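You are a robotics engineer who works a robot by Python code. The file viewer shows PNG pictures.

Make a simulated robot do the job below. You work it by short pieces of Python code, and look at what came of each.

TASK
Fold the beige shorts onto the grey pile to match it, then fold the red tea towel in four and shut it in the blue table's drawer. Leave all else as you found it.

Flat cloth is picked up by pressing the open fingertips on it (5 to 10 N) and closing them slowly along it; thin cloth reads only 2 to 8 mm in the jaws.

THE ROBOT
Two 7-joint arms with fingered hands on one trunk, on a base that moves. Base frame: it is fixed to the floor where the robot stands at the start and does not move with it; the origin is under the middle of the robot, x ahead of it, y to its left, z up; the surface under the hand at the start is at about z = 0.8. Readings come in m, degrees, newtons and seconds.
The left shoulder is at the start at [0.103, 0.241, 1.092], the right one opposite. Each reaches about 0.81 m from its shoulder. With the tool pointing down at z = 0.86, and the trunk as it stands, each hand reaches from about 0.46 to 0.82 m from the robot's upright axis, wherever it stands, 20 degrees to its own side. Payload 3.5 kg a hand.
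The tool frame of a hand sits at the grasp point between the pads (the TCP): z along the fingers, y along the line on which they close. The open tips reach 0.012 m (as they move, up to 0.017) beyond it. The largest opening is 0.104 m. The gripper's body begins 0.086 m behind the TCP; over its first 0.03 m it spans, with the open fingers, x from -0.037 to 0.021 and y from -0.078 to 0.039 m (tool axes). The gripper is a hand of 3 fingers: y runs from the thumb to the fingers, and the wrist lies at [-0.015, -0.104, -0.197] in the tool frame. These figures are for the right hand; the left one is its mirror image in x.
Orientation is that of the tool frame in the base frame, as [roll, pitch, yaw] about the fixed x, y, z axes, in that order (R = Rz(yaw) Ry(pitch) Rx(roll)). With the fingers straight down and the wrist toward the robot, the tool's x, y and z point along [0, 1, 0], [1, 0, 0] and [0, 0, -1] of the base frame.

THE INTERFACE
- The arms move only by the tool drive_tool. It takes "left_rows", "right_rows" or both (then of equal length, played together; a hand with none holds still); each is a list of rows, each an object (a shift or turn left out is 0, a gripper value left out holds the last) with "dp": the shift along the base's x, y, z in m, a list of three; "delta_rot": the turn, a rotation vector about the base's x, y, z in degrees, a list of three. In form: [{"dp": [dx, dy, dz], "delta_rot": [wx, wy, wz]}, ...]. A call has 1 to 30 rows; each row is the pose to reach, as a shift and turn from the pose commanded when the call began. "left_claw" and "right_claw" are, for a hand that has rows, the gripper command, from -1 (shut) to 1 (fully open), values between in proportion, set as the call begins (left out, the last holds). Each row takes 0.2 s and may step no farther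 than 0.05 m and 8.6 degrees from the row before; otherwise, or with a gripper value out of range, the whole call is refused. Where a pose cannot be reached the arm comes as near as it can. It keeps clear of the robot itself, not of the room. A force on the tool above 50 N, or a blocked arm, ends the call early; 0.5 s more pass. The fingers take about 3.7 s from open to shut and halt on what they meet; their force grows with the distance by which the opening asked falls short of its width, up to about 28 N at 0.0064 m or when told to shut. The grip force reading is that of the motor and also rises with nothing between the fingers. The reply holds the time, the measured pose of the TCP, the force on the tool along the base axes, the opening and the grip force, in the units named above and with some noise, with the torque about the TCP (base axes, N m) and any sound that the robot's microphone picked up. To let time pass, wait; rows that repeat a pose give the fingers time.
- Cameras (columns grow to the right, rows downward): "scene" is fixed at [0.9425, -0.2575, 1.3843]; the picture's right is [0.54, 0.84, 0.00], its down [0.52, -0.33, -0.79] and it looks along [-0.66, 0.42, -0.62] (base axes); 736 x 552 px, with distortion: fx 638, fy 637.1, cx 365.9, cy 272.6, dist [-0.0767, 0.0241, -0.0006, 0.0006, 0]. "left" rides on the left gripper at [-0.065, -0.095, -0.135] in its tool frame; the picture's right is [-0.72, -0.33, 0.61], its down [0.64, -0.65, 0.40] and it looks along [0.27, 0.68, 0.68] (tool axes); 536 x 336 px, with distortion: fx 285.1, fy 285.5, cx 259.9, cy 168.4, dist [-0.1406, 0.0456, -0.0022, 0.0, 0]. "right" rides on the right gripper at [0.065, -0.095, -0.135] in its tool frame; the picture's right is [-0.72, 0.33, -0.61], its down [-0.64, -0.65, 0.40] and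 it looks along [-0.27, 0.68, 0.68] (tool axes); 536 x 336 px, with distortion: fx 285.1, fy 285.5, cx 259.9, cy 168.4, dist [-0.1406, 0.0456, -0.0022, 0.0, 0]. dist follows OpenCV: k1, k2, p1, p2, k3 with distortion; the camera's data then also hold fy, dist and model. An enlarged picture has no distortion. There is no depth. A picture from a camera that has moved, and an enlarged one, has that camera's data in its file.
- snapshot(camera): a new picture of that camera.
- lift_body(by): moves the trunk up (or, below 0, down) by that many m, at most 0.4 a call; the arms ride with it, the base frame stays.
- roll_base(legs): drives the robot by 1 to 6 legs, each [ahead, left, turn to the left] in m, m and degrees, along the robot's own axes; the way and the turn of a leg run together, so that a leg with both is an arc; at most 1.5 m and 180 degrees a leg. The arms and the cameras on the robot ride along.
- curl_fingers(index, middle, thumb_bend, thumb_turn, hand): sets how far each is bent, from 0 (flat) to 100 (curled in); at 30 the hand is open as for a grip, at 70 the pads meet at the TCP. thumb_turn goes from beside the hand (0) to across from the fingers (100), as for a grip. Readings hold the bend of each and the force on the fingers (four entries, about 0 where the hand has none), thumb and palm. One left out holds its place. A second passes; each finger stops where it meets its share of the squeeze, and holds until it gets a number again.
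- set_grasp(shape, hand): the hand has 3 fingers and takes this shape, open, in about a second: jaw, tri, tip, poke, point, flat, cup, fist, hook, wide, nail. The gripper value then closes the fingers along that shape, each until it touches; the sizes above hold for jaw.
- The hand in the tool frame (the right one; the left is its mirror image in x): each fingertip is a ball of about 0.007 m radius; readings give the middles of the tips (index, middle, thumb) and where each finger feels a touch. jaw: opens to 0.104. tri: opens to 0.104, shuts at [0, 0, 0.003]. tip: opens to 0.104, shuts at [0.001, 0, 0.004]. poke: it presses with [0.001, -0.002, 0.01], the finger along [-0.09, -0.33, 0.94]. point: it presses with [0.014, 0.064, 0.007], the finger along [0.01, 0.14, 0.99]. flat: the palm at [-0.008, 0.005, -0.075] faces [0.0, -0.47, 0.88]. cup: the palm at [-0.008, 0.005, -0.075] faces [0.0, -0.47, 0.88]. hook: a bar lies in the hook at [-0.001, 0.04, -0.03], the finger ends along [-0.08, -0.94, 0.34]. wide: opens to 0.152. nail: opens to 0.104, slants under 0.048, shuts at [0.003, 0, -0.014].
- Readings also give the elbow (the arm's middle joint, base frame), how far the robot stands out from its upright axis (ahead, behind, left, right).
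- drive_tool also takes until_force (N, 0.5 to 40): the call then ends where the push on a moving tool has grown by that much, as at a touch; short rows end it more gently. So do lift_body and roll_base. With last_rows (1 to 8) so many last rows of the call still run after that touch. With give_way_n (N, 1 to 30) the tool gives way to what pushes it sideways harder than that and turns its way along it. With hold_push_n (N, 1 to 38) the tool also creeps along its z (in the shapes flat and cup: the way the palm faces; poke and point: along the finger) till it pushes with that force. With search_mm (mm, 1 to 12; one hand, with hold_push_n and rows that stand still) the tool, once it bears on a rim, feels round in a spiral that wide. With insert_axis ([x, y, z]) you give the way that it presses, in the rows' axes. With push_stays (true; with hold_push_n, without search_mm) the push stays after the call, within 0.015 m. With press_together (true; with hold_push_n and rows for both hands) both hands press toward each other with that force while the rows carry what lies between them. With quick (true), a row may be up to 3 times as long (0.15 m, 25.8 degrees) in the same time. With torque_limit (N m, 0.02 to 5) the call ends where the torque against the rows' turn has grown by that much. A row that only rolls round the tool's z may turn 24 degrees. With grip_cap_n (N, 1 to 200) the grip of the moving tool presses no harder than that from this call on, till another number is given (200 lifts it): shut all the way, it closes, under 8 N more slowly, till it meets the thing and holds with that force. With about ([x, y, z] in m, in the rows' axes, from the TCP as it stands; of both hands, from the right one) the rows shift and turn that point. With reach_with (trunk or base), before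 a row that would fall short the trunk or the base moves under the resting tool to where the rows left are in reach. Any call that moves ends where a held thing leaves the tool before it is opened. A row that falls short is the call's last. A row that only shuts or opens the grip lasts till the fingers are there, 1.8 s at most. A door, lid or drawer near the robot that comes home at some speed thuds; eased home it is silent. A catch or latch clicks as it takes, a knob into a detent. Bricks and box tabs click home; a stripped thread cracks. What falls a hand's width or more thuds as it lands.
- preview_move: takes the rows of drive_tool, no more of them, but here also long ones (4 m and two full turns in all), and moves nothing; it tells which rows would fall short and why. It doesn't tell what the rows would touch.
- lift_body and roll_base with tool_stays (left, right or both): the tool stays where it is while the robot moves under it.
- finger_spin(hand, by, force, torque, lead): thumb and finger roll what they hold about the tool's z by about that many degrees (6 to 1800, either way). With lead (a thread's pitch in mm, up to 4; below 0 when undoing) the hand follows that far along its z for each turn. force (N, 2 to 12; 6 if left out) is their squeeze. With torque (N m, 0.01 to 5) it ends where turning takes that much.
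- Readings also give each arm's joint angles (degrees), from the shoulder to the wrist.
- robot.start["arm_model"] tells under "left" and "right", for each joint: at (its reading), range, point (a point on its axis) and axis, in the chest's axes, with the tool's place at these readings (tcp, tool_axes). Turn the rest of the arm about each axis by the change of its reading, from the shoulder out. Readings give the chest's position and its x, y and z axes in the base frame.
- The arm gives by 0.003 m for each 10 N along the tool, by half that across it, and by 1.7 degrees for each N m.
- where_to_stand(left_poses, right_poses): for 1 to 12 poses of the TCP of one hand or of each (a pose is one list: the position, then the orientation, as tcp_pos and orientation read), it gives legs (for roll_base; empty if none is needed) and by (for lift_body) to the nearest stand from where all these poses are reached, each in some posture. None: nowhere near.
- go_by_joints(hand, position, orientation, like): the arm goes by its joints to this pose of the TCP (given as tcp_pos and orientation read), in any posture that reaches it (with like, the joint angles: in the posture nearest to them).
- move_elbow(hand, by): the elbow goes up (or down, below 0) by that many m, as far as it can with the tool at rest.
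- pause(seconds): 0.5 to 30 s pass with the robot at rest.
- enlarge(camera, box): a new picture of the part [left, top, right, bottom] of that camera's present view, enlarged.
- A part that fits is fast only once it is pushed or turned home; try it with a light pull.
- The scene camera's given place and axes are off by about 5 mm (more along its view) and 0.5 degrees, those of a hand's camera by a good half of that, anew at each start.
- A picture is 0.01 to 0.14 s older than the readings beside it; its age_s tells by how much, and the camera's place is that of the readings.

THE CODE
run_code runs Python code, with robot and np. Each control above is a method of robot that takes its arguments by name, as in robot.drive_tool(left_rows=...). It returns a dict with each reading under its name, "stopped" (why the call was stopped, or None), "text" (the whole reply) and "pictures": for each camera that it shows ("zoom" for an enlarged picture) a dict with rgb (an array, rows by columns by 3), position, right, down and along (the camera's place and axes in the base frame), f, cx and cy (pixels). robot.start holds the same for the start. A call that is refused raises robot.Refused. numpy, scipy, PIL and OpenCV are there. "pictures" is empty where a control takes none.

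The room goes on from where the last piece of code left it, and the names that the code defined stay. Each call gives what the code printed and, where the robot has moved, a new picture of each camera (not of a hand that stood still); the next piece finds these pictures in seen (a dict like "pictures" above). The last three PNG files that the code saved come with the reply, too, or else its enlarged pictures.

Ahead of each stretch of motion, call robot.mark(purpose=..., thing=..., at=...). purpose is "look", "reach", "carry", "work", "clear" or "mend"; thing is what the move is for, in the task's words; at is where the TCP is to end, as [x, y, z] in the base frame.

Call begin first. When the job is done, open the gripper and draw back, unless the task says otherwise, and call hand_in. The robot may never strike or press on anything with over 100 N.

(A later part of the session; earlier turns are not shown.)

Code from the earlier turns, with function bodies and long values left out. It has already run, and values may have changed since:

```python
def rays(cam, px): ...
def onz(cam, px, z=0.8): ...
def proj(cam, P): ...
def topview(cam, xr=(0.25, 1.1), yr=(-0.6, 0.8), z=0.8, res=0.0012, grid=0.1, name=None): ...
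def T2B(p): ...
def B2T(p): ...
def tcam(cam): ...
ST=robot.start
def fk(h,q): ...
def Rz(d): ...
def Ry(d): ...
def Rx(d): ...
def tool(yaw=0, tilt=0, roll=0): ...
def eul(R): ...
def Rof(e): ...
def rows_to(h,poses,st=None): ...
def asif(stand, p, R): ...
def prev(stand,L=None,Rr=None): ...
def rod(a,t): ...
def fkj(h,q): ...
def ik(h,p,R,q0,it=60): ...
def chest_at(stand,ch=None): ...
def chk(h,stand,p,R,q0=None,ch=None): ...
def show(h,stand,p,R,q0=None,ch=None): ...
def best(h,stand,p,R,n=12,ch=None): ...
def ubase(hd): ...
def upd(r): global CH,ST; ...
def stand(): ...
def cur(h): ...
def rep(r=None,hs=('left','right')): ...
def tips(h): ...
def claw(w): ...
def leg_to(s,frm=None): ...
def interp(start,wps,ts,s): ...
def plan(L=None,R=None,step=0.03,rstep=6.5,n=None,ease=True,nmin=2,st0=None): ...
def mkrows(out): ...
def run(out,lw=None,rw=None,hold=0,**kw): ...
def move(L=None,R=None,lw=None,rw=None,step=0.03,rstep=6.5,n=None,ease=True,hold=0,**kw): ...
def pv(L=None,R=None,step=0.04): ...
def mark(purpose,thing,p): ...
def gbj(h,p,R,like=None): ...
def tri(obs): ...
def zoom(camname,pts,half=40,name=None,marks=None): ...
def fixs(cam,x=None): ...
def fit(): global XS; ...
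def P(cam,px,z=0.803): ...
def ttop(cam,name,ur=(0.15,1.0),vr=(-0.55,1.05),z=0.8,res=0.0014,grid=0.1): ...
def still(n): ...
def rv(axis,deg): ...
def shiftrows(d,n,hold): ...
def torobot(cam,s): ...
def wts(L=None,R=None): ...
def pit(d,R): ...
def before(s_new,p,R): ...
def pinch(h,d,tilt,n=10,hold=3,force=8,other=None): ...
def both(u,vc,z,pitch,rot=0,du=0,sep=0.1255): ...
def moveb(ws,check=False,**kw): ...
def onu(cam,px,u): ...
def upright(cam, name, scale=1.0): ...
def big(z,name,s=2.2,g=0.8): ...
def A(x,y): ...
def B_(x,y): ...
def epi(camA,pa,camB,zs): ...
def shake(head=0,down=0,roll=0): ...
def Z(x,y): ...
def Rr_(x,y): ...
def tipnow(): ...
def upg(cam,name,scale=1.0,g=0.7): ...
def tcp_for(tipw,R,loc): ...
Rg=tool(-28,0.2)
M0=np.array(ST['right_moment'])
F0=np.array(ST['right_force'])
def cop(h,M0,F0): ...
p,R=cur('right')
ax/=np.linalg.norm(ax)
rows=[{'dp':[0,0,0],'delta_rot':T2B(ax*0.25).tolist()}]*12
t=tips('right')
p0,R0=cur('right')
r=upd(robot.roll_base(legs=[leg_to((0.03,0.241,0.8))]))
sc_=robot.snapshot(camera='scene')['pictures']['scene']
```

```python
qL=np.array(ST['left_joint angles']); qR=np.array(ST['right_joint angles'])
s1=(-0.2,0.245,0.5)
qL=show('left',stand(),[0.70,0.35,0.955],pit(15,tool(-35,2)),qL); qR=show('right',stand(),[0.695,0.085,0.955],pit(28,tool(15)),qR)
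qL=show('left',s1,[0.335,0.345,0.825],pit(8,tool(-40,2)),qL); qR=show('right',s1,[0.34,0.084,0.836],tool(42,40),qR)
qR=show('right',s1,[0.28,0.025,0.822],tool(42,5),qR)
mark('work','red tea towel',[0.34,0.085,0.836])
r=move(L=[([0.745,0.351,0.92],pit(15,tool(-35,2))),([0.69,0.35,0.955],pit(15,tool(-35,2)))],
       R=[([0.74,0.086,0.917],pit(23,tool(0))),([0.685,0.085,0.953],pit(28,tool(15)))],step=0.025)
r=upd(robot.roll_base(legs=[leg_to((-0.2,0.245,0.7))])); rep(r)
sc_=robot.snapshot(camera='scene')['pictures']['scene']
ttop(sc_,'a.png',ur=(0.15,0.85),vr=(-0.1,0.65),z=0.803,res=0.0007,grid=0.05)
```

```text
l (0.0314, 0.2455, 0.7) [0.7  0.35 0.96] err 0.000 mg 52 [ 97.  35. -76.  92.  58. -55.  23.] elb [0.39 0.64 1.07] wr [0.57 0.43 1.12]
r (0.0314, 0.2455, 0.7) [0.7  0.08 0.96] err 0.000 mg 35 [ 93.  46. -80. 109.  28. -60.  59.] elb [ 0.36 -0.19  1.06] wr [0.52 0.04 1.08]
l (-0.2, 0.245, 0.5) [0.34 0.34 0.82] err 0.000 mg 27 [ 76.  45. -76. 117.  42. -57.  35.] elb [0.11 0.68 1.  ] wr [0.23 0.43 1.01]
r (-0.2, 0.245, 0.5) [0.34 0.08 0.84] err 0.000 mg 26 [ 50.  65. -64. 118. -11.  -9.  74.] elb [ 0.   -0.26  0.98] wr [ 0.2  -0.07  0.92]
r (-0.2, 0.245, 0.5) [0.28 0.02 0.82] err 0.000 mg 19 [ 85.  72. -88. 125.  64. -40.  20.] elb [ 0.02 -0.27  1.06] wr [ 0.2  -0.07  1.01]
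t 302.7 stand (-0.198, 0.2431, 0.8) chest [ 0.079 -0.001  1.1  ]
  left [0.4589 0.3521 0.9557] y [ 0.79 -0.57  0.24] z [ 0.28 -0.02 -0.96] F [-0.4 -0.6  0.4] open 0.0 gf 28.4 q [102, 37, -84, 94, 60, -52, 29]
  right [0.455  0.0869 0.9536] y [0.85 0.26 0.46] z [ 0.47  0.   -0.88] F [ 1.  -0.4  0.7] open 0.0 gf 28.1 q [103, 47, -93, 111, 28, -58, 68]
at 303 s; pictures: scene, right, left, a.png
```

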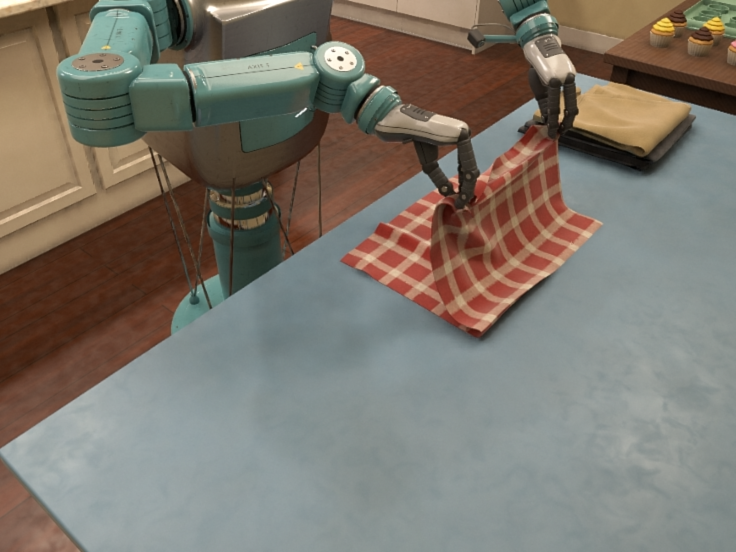

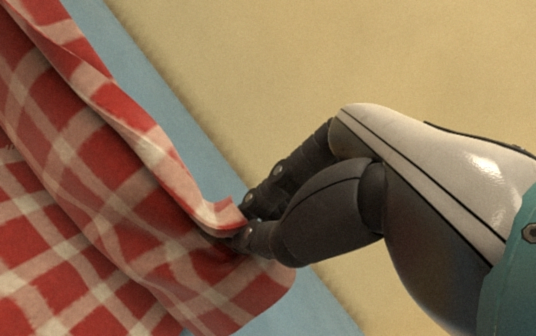

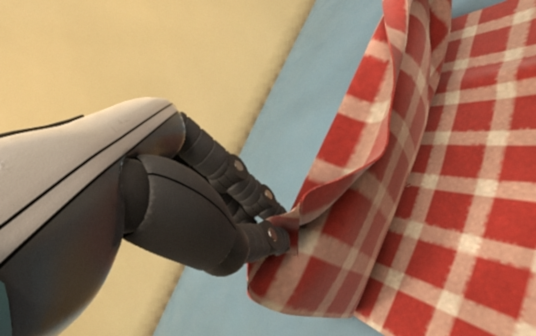

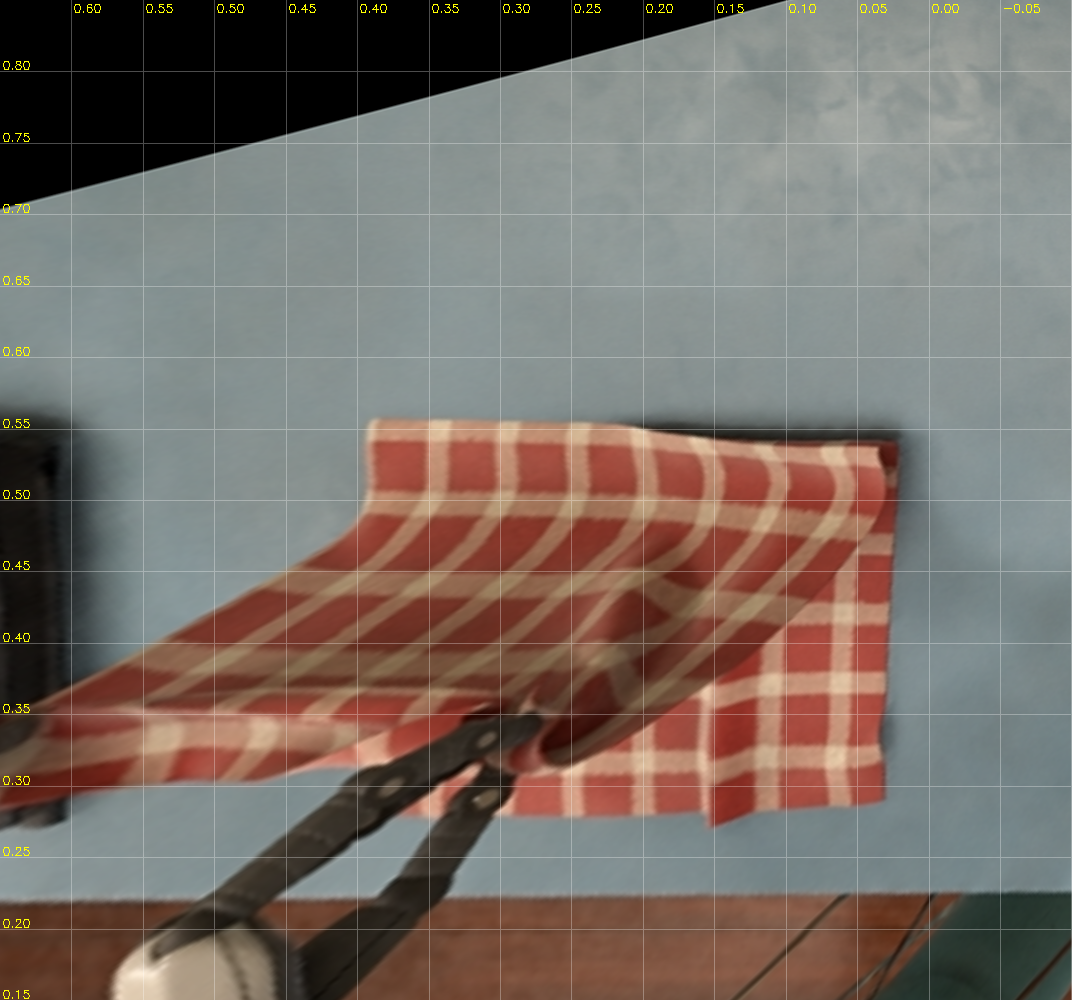

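```python
z=robot.enlarge(camera='scene',box=[330,150,560,345])['pictures']['zoom']; big(z,'a.png',1.8)
ttop(seen['left'],'b.png',ur=(0.2,0.6),vr=(0.0,0.5),z=0.803,res=0.0007,grid=0.05)
upg(seen['right'],'r.png',1.8)
```

```text
at 303 s; pictures: a.png, b.png, r.png
```

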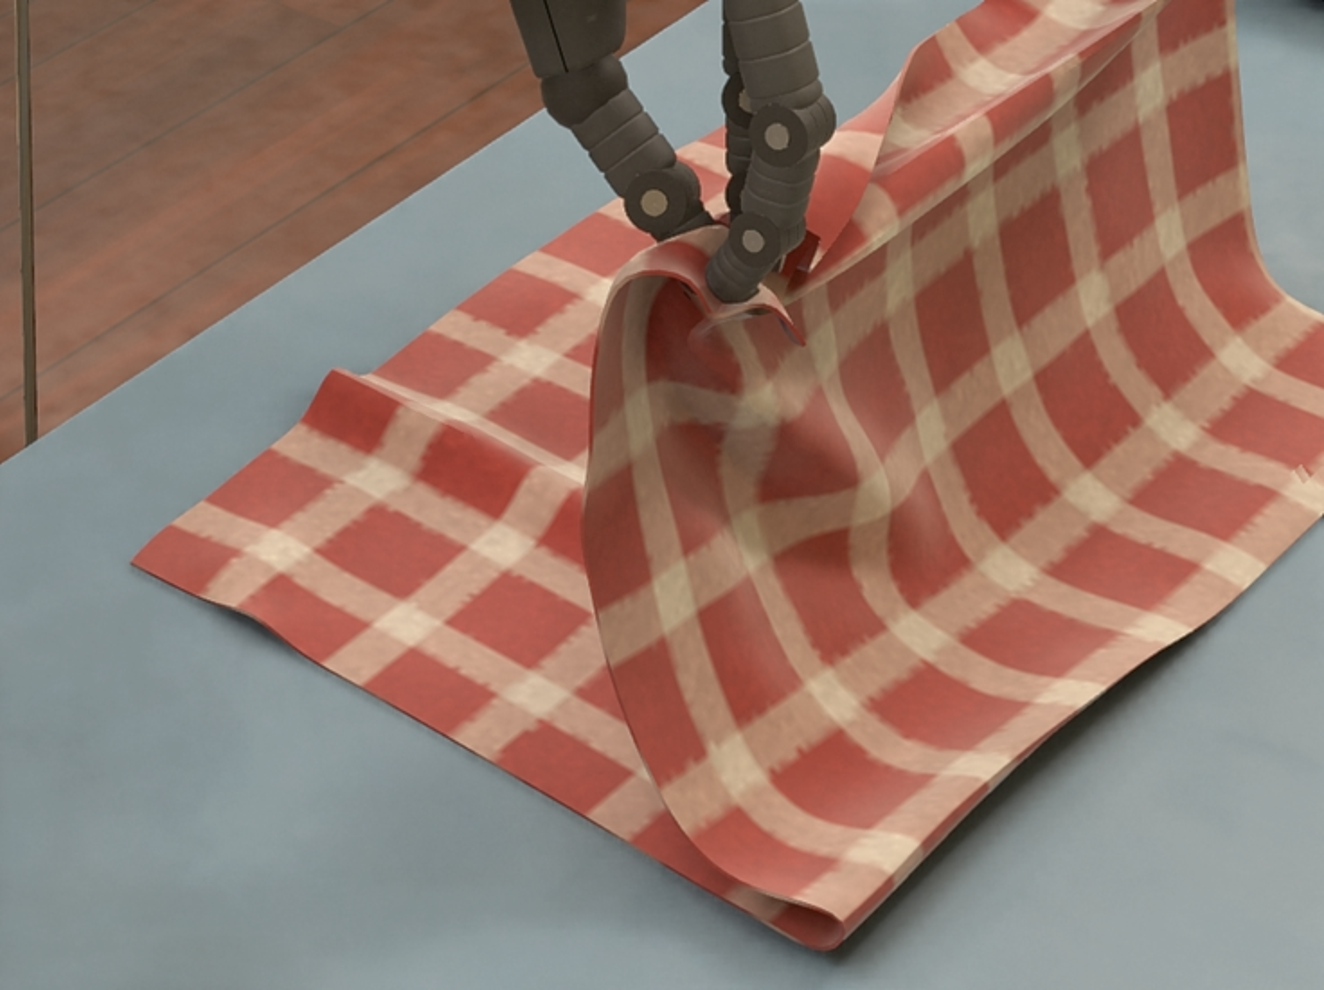

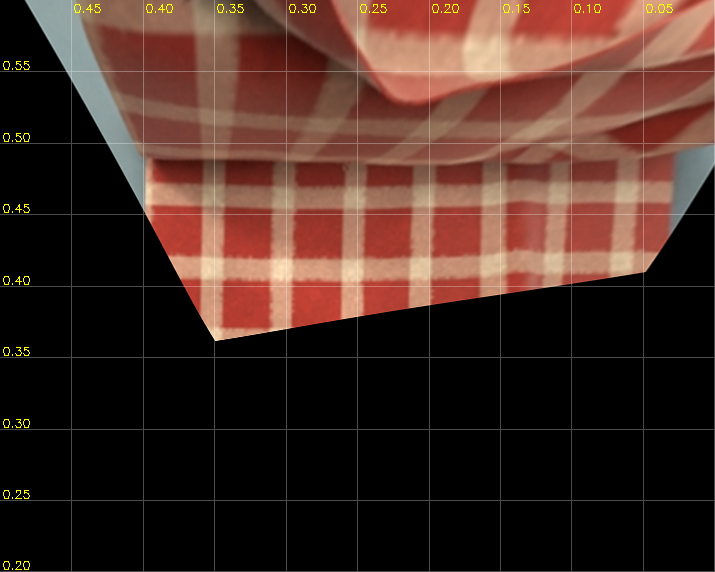

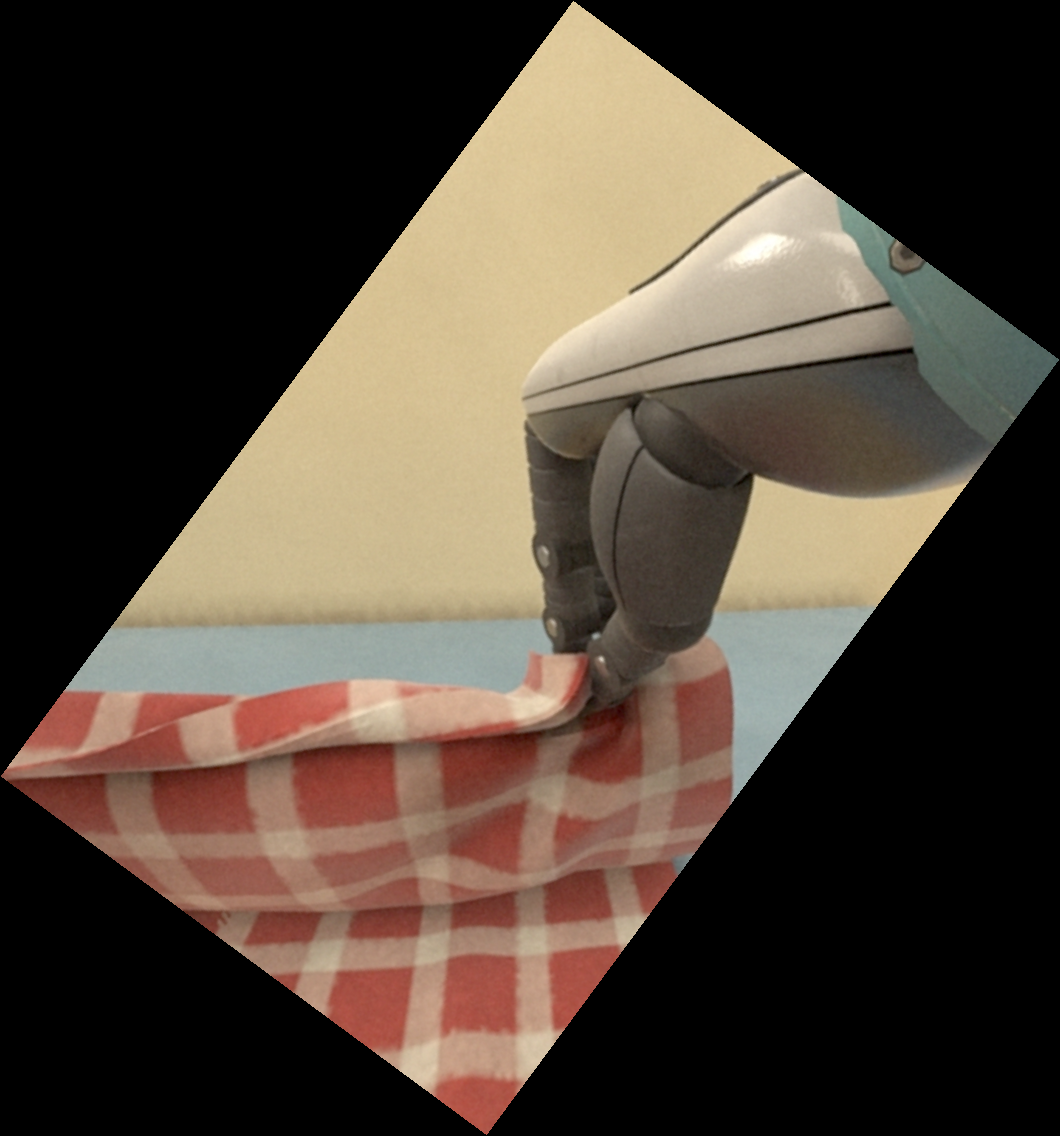

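```python
mark('work','red tea towel',[0.338,0.086,0.834])
L=[([0.385,0.352,0.925],pit(11,tool(-37,2))),([0.343,0.351,0.868],pit(6,tool(-40,2))),([0.329,0.351,0.821],tool(-42,2))]
R_=[([0.388,0.086,0.925],tool(26,31,-8)),([0.35,0.085,0.875],tool(37,37,-3)),([0.338,0.085,0.834],tool(42,40))]
print(np.round(cur('right')[1],2),np.round(tool(26,31,8),2),np.round(tool(26,31,-8),2))
pv(L=L,R=R_)
r=move(L=L,R=R_,step=0.02); rep(r)
z=robot.enlarge(camera='scene',box=[310,150,620,360])['pictures']['zoom']; big(z,'a.png',1.8)
```

```text
[[-0.23  0.85  0.47]
 [ 0.97  0.26  0.  ]
 [-0.12  0.46 -0.88]] [[-0.43  0.8   0.41]
 [ 0.89  0.31  0.33]
 [ 0.14  0.51 -0.85]] [[-0.43  0.74  0.52]
 [ 0.89  0.44  0.12]
 [-0.14  0.51 -0.85]]
8 every row is in reach
{"left joints allow a turn about the tool's z of": [180.0, -150.0], "right joints allow a turn about the tool's z of": [150.0, -270.0]}
t 306.4 stand (-0.1985, 0.2431, 0.8) chest [ 0.08  -0.001  1.1  ]
  left [0.3299 0.3508 0.8206] y [ 0.74 -0.67  0.03] z [ 0.02 -0.02 -1.  ] F [-0.2 -1.3  0.6] open 0.0 gf 28.0 q [91, 45, -90, 112, 58, -51, 33]
  right [0.3391 0.0853 0.8338] y [0.57 0.51 0.64] z [ 0.48  0.43 -0.77] F [ 0.9 -0.4  1.5] open 0.0 gf 27.5 q [57, 67, -73, 118, -31, -11, 95]
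at 306 s; pictures: scene, right, left, a.png
```

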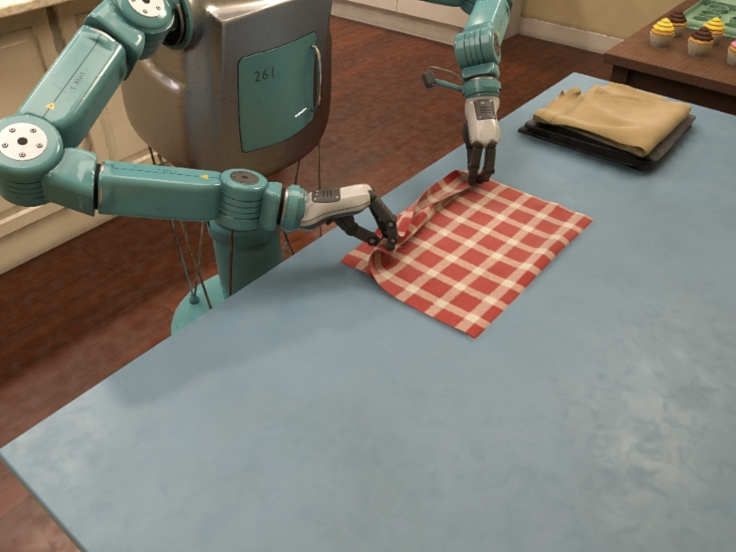

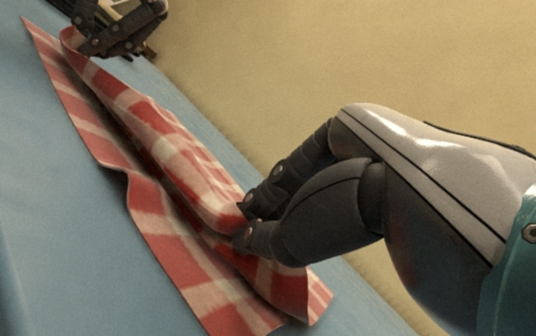

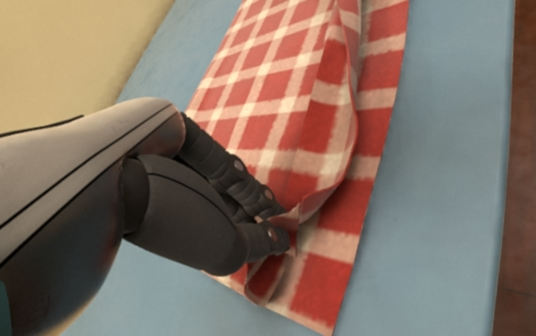

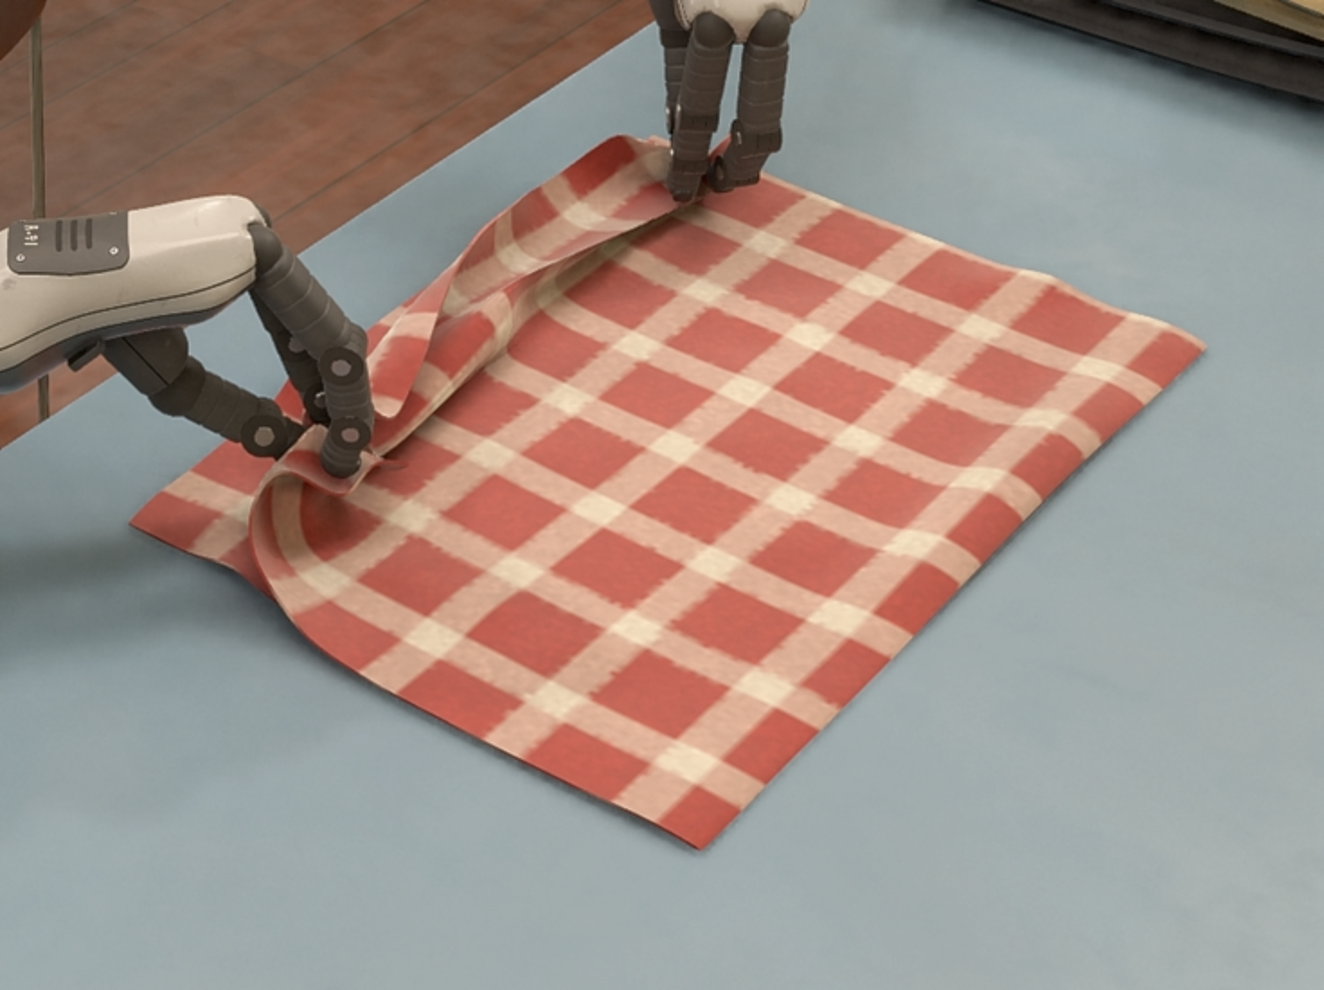

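```python
ttop(z,'a.png',ur=(0.22,0.6),vr=(-0.03,0.47),z=0.805,res=0.0005,grid=0.05)
ttop(seen['left'],'b.png',ur=(0.22,0.6),vr=(-0.03,0.47),z=0.804,res=0.0005,grid=0.05)
```

```text
at 306 s; pictures: a.png, b.png
```

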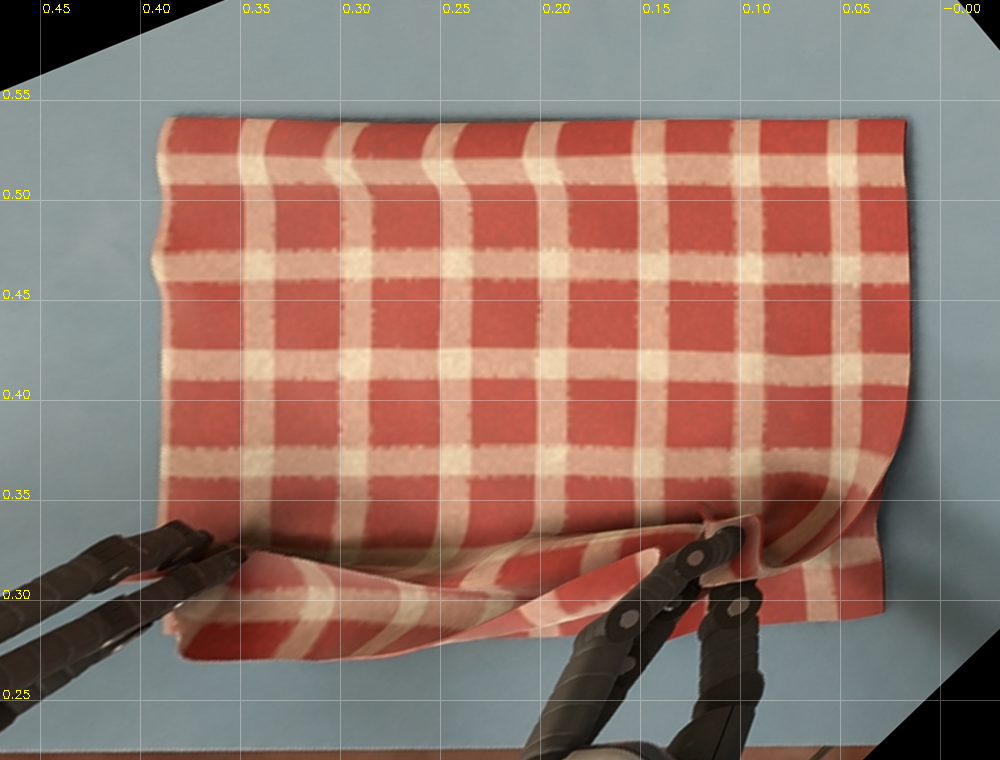

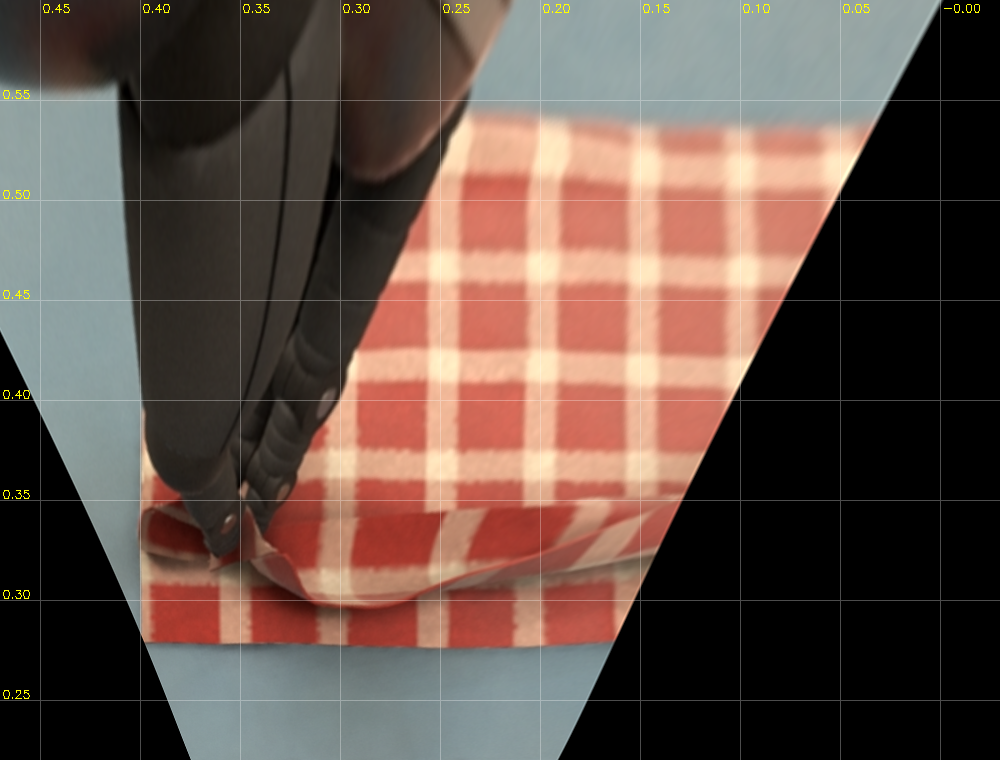

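```python
qL=np.array(ST['left_joint angles']); qR=np.array(ST['right_joint angles'])
show('left',stand(),[0.585,0.352,1.0],pit(38,tool(-35,2)),qL); show('right',stand(),[0.585,0.088,1.0],pit(38,tool(15)),qR)
L=[([0.41,0.352,0.905],pit(14,tool(-38,2))),([0.52,0.352,1.0],pit(32,tool(-35,2))),([0.585,0.352,1.005],pit(40,tool(-35,2))),([0.585,0.352,0.965],pit(40,tool(-35,2)))]
R_=[([0.415,0.087,0.91],tool(33,36,-5)),([0.52,0.088,1.0],pit(36,tool(22))),([0.585,0.088,1.005],pit(40,tool(18))),([0.585,0.088,0.965],pit(40,tool(18)))]
pv(L=L,R=R_)
```

```text
l (-0.1985, 0.2431, 0.8) [0.58 0.35 1.  ] err 0.000 mg 48 [ 94.  25. -73.  71.  41. -33.  16.] elb [0.18 0.59 1.06] wr [0.4  0.43 1.1 ]
r (-0.1985, 0.2431, 0.8) [0.58 0.09 1.  ] err 0.000 mg 56 [ 98.  33. -82.  79.  25. -41.  55.] elb [ 0.17 -0.13  1.08] wr [0.39 0.05 1.1 ]
12 every row is in reach
at 306 s; pictures: scene
```

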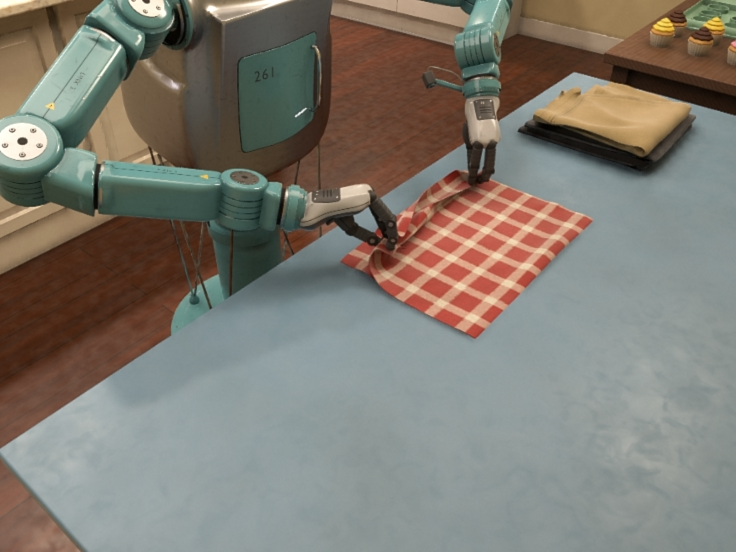

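```python
mark('mend','red tea towel',[0.595,0.088,0.96])
L=[([0.41,0.352,0.90],pit(14,tool(-38,2))),([0.52,0.352,0.995],pit(32,tool(-35,2))),([0.595,0.352,1.0],pit(40,tool(-35,2))),([0.598,0.352,0.955],pit(40,tool(-35,2)))]
R_=[([0.415,0.087,0.905],tool(33,36,-5)),([0.52,0.088,0.995],pit(36,tool(22))),([0.595,0.088,1.0],pit(40,tool(18))),([0.598,0.088,0.955],pit(40,tool(18)))]
r=move(L=L,R=R_,step=0.025); rep(r)
sc_=robot.snapshot(camera='scene')['pictures']['scene']
ttop(sc_,'a.png',ur=(0.2,0.7),vr=(-0.05,0.5),z=0.803,res=0.0006,grid=0.05)
```

```text
{"left joints allow a turn about the tool's z of": [10.0, -110.0], "right joints allow a turn about the tool's z of": [100.0, -70.0]}
t 310.5 stand (-0.1985, 0.2431, 0.8) chest [ 0.079 -0.     1.101]
  left [0.598  0.3525 0.955 ] y [ 0.6  -0.57  0.55] z [ 0.67 -0.02 -0.75] F [-1.3  0.6  2.1] open 0.0 gf 28.1 q [93, 24, -80, 66, 32, -24, 27]
  right [0.5977 0.0883 0.9555] y [0.73 0.31 0.61] z [ 0.64  0.01 -0.77] F [ 1.9 -0.6  0.5] open 0.0 gf 27.9 q [103, 31, -100, 74, 14, -31, 74]
at 311 s; pictures: scene, right, left, a.png
```

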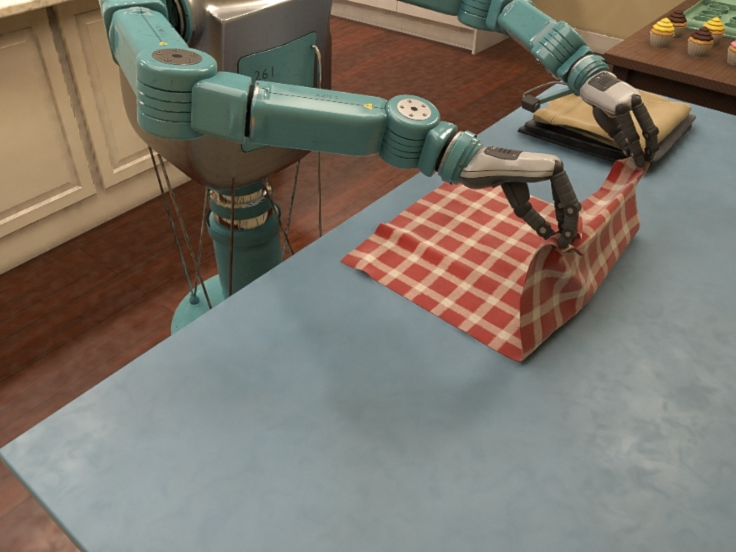

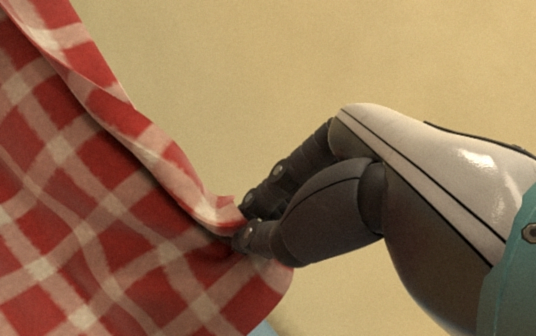

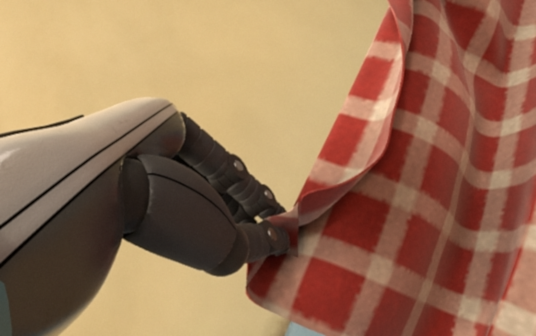

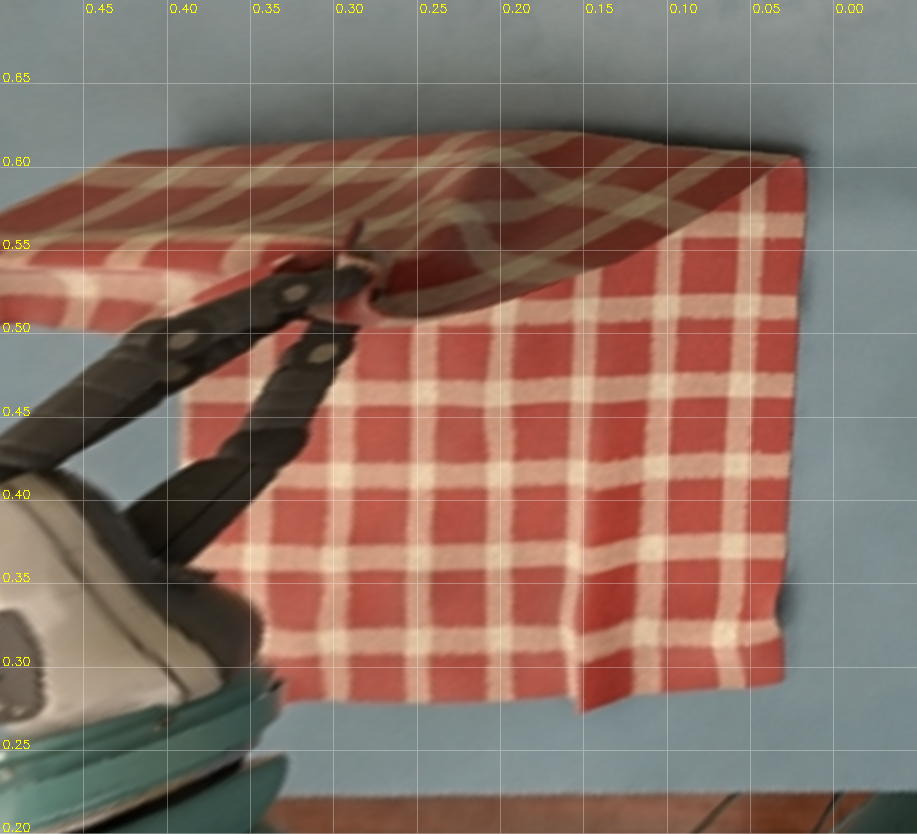

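```python
mark('work','red tea towel',[0.37,0.088,0.834])
L=[([0.52,0.352,0.915],pit(28,tool(-36,2))),([0.44,0.352,0.868],pit(14,tool(-38,2))),([0.36,0.352,0.826],tool(-42,3))]
R_=[([0.525,0.088,0.917],tool(27,36,-10)),([0.45,0.088,0.872],tool(36,38,-4)),([0.377,0.088,0.836],tool(42,40))]
r=move(L=L,R=R_,step=0.02); rep(r)
z=robot.enlarge(camera='scene',box=[310,150,640,375])['pictures']['zoom']; big(z,'c.png',1.6)
ttop(z,'a.png',ur=(0.22,0.62),vr=(-0.03,0.47),z=0.805,res=0.0005,grid=0.05)
```

```text
{"left joints allow a turn about the tool's z of": [160.0, -160.0], "right joints allow a turn about the tool's z of": [160.0, -280.0]}
t 314.5 stand (-0.1985, 0.2431, 0.8) chest [ 0.08  -0.001  1.1  ]
  left [0.3596 0.3519 0.8259] y [ 0.74 -0.67  0.05] z [ 0.04 -0.03 -1.  ] F [ 0.1 -0.3  0.3] open 0.0 gf 28.0 q [91, 43, -89, 106, 62, -49, 28]
  right [0.3769 0.0876 0.8357] y [0.57 0.51 0.64] z [ 0.48  0.43 -0.77] F [ 1.3 -0.4  1.6] open 0.0 gf 28.3 q [60, 62, -71, 110, -13, -7, 79]
at 315 s; pictures: scene, right, left, c.png, a.png
```

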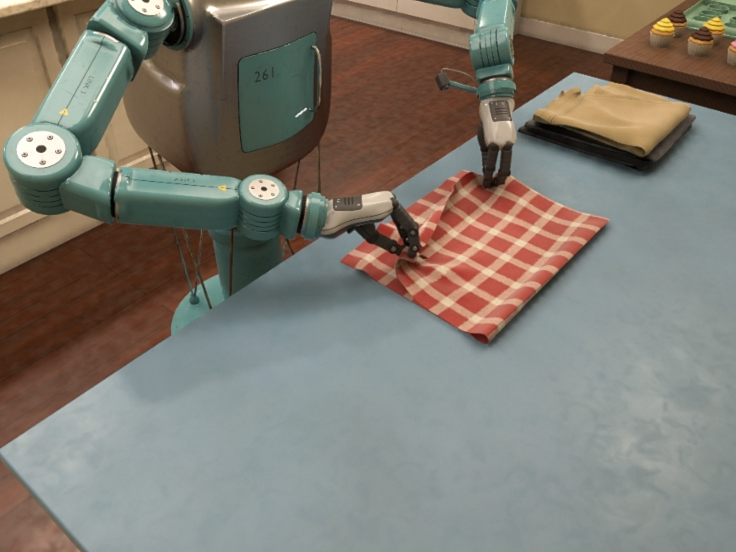

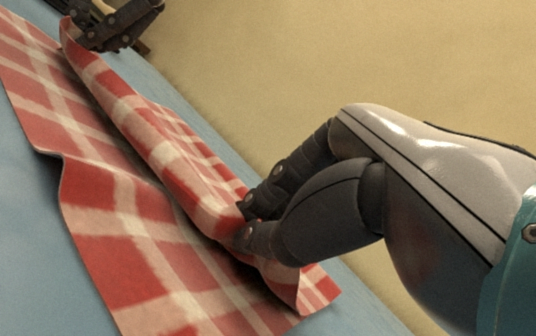

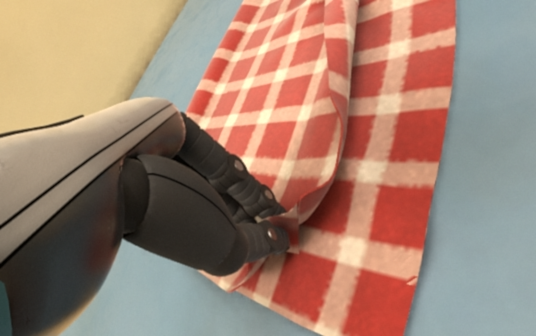

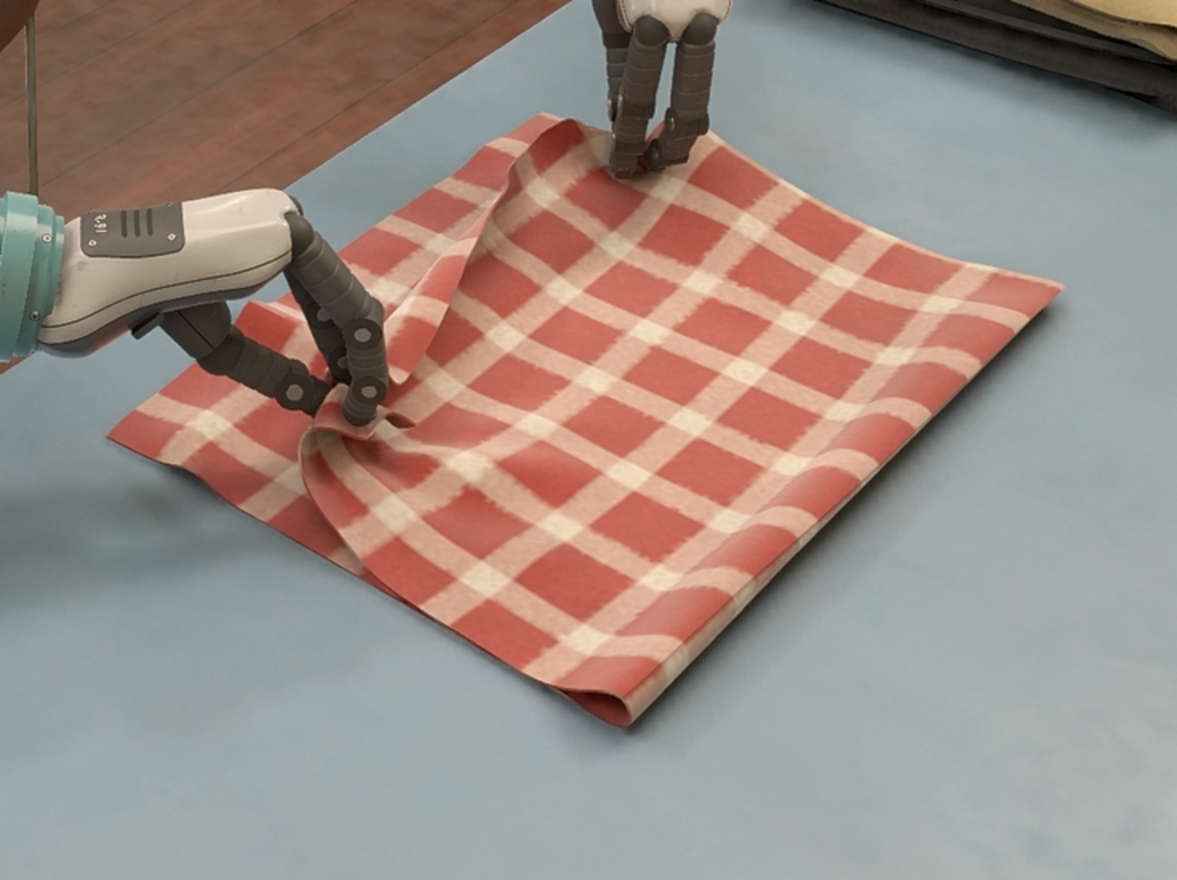

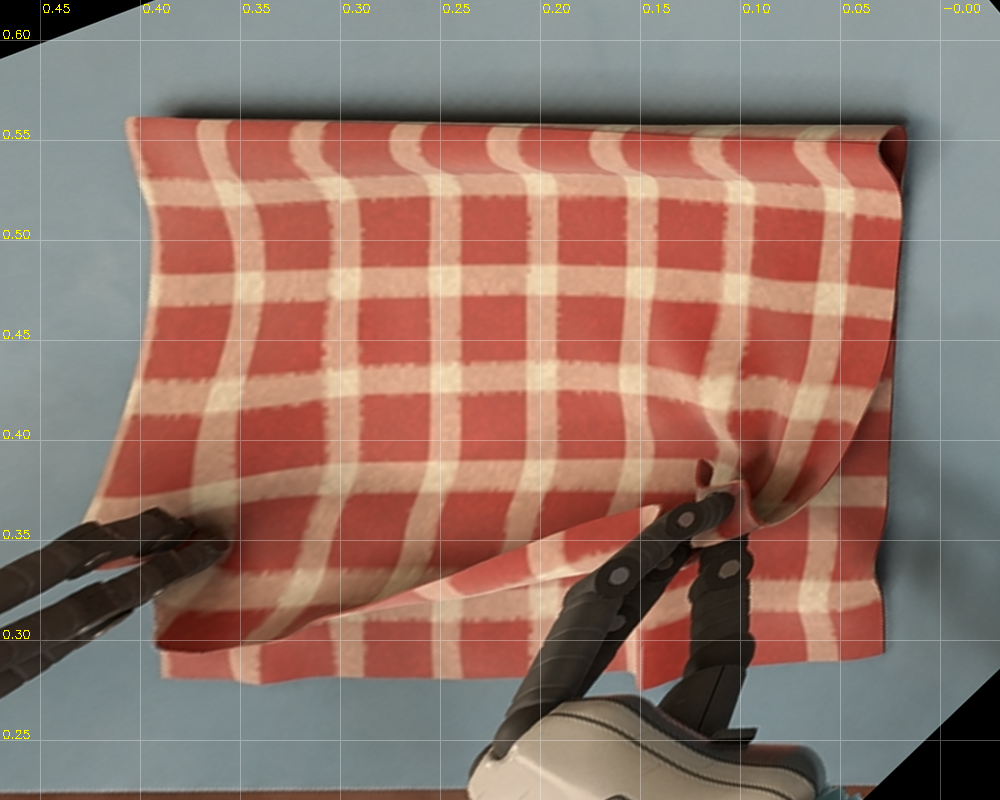

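```python
mark('work','red tea towel',[0.366,0.086,0.834])
r=move(L=[([0.338,0.352,0.82],tool(-43,2))],R=[([0.366,0.086,0.834],tool(43,40))],step=0.008)
mark('clear','red tea towel',[0.27,0.0,0.86])
L=[([0.323,0.367,0.82],tool(-43,2))]; R_=[([0.362,0.082,0.836],tool(43,34))]
r=move(L=L,R=R_,lw=0.05,rw=0.04,n=7,ease=False); rep(r)
z=robot.enlarge(camera='scene',box=[310,150,640,375])['pictures']['zoom']; big(z,'c.png',1.6)
```

```text
{"left joints allow a turn about the tool's z of": [180.0, -140.0], "right joints allow a turn about the tool's z of": [150.0, -280.0]}
t 318.1 stand (-0.1985, 0.2431, 0.8) chest [ 0.08  -0.001  1.101]
  left [0.3232 0.3677 0.8197] y [ 0.73 -0.68  0.03] z [ 0.02 -0.02 -1.  ] F [-0.2  0.1  0.4] open 0.05 gf 0.0 q [90, 48, -90, 114, 60, -49, 30]
  right [0.3614 0.0817 0.8353] y [0.61 0.56 0.56] z [ 0.41  0.38 -0.83] F [ 0.7 -0.9  0.8] open 0.04 gf 0.1 q [77, 65, -90, 114, -2, -9, 76]
at 318 s; pictures: scene, right, left, c.png
```

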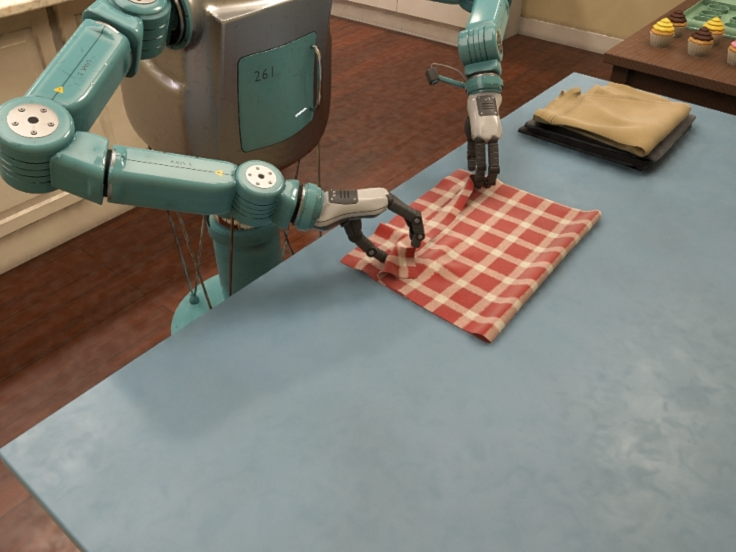

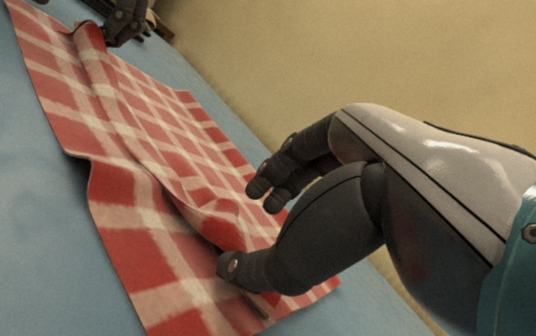

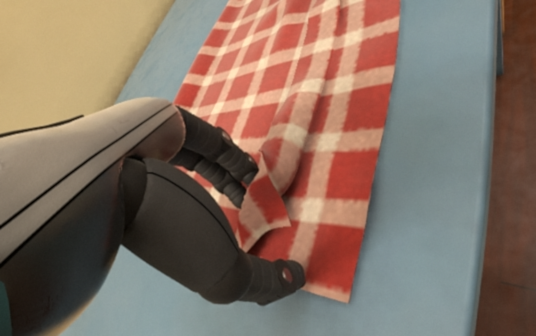

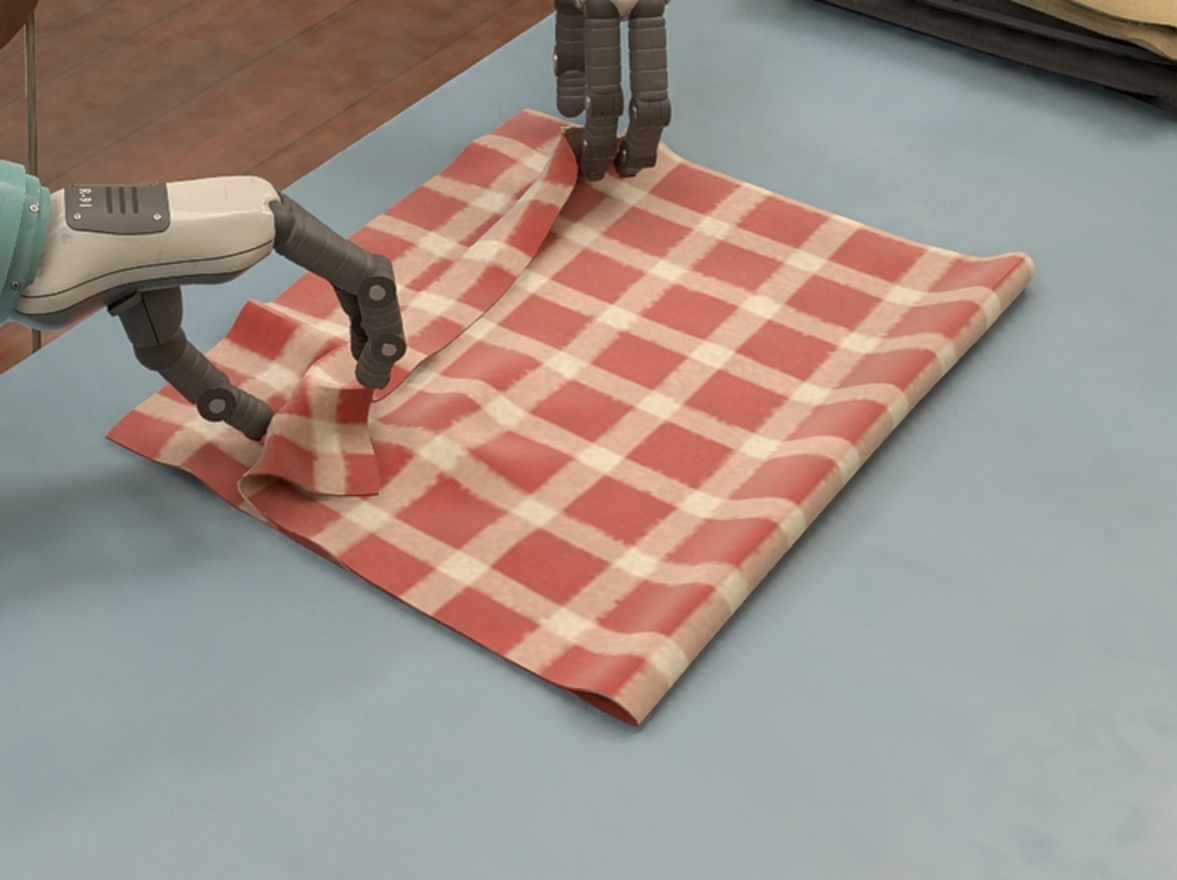

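```python
ttop(z,'a.png',ur=(0.22,0.62),vr=(-0.03,0.47),z=0.81,res=0.0005,grid=0.05)
ttop(seen['left'],'b.png',ur=(0.22,0.62),vr=(-0.03,0.47),z=0.81,res=0.0005,grid=0.05)
zr=robot.enlarge(camera='right',box=[120,130,360,300])['pictures']['zoom']; upg(zr,'c.png',1.6,0.9)
print(tips('left'),tips('right'))
```

```text
[[0.3427 0.3412 0.817 ]
 [0.3544 0.3537 0.8166]
 [0.2985 0.3902 0.815 ]] [[0.3747 0.103  0.8471]
 [0.3871 0.0907 0.847 ]
 [0.346  0.0669 0.817 ]]
at 318 s; pictures: a.png, b.png, c.png
```

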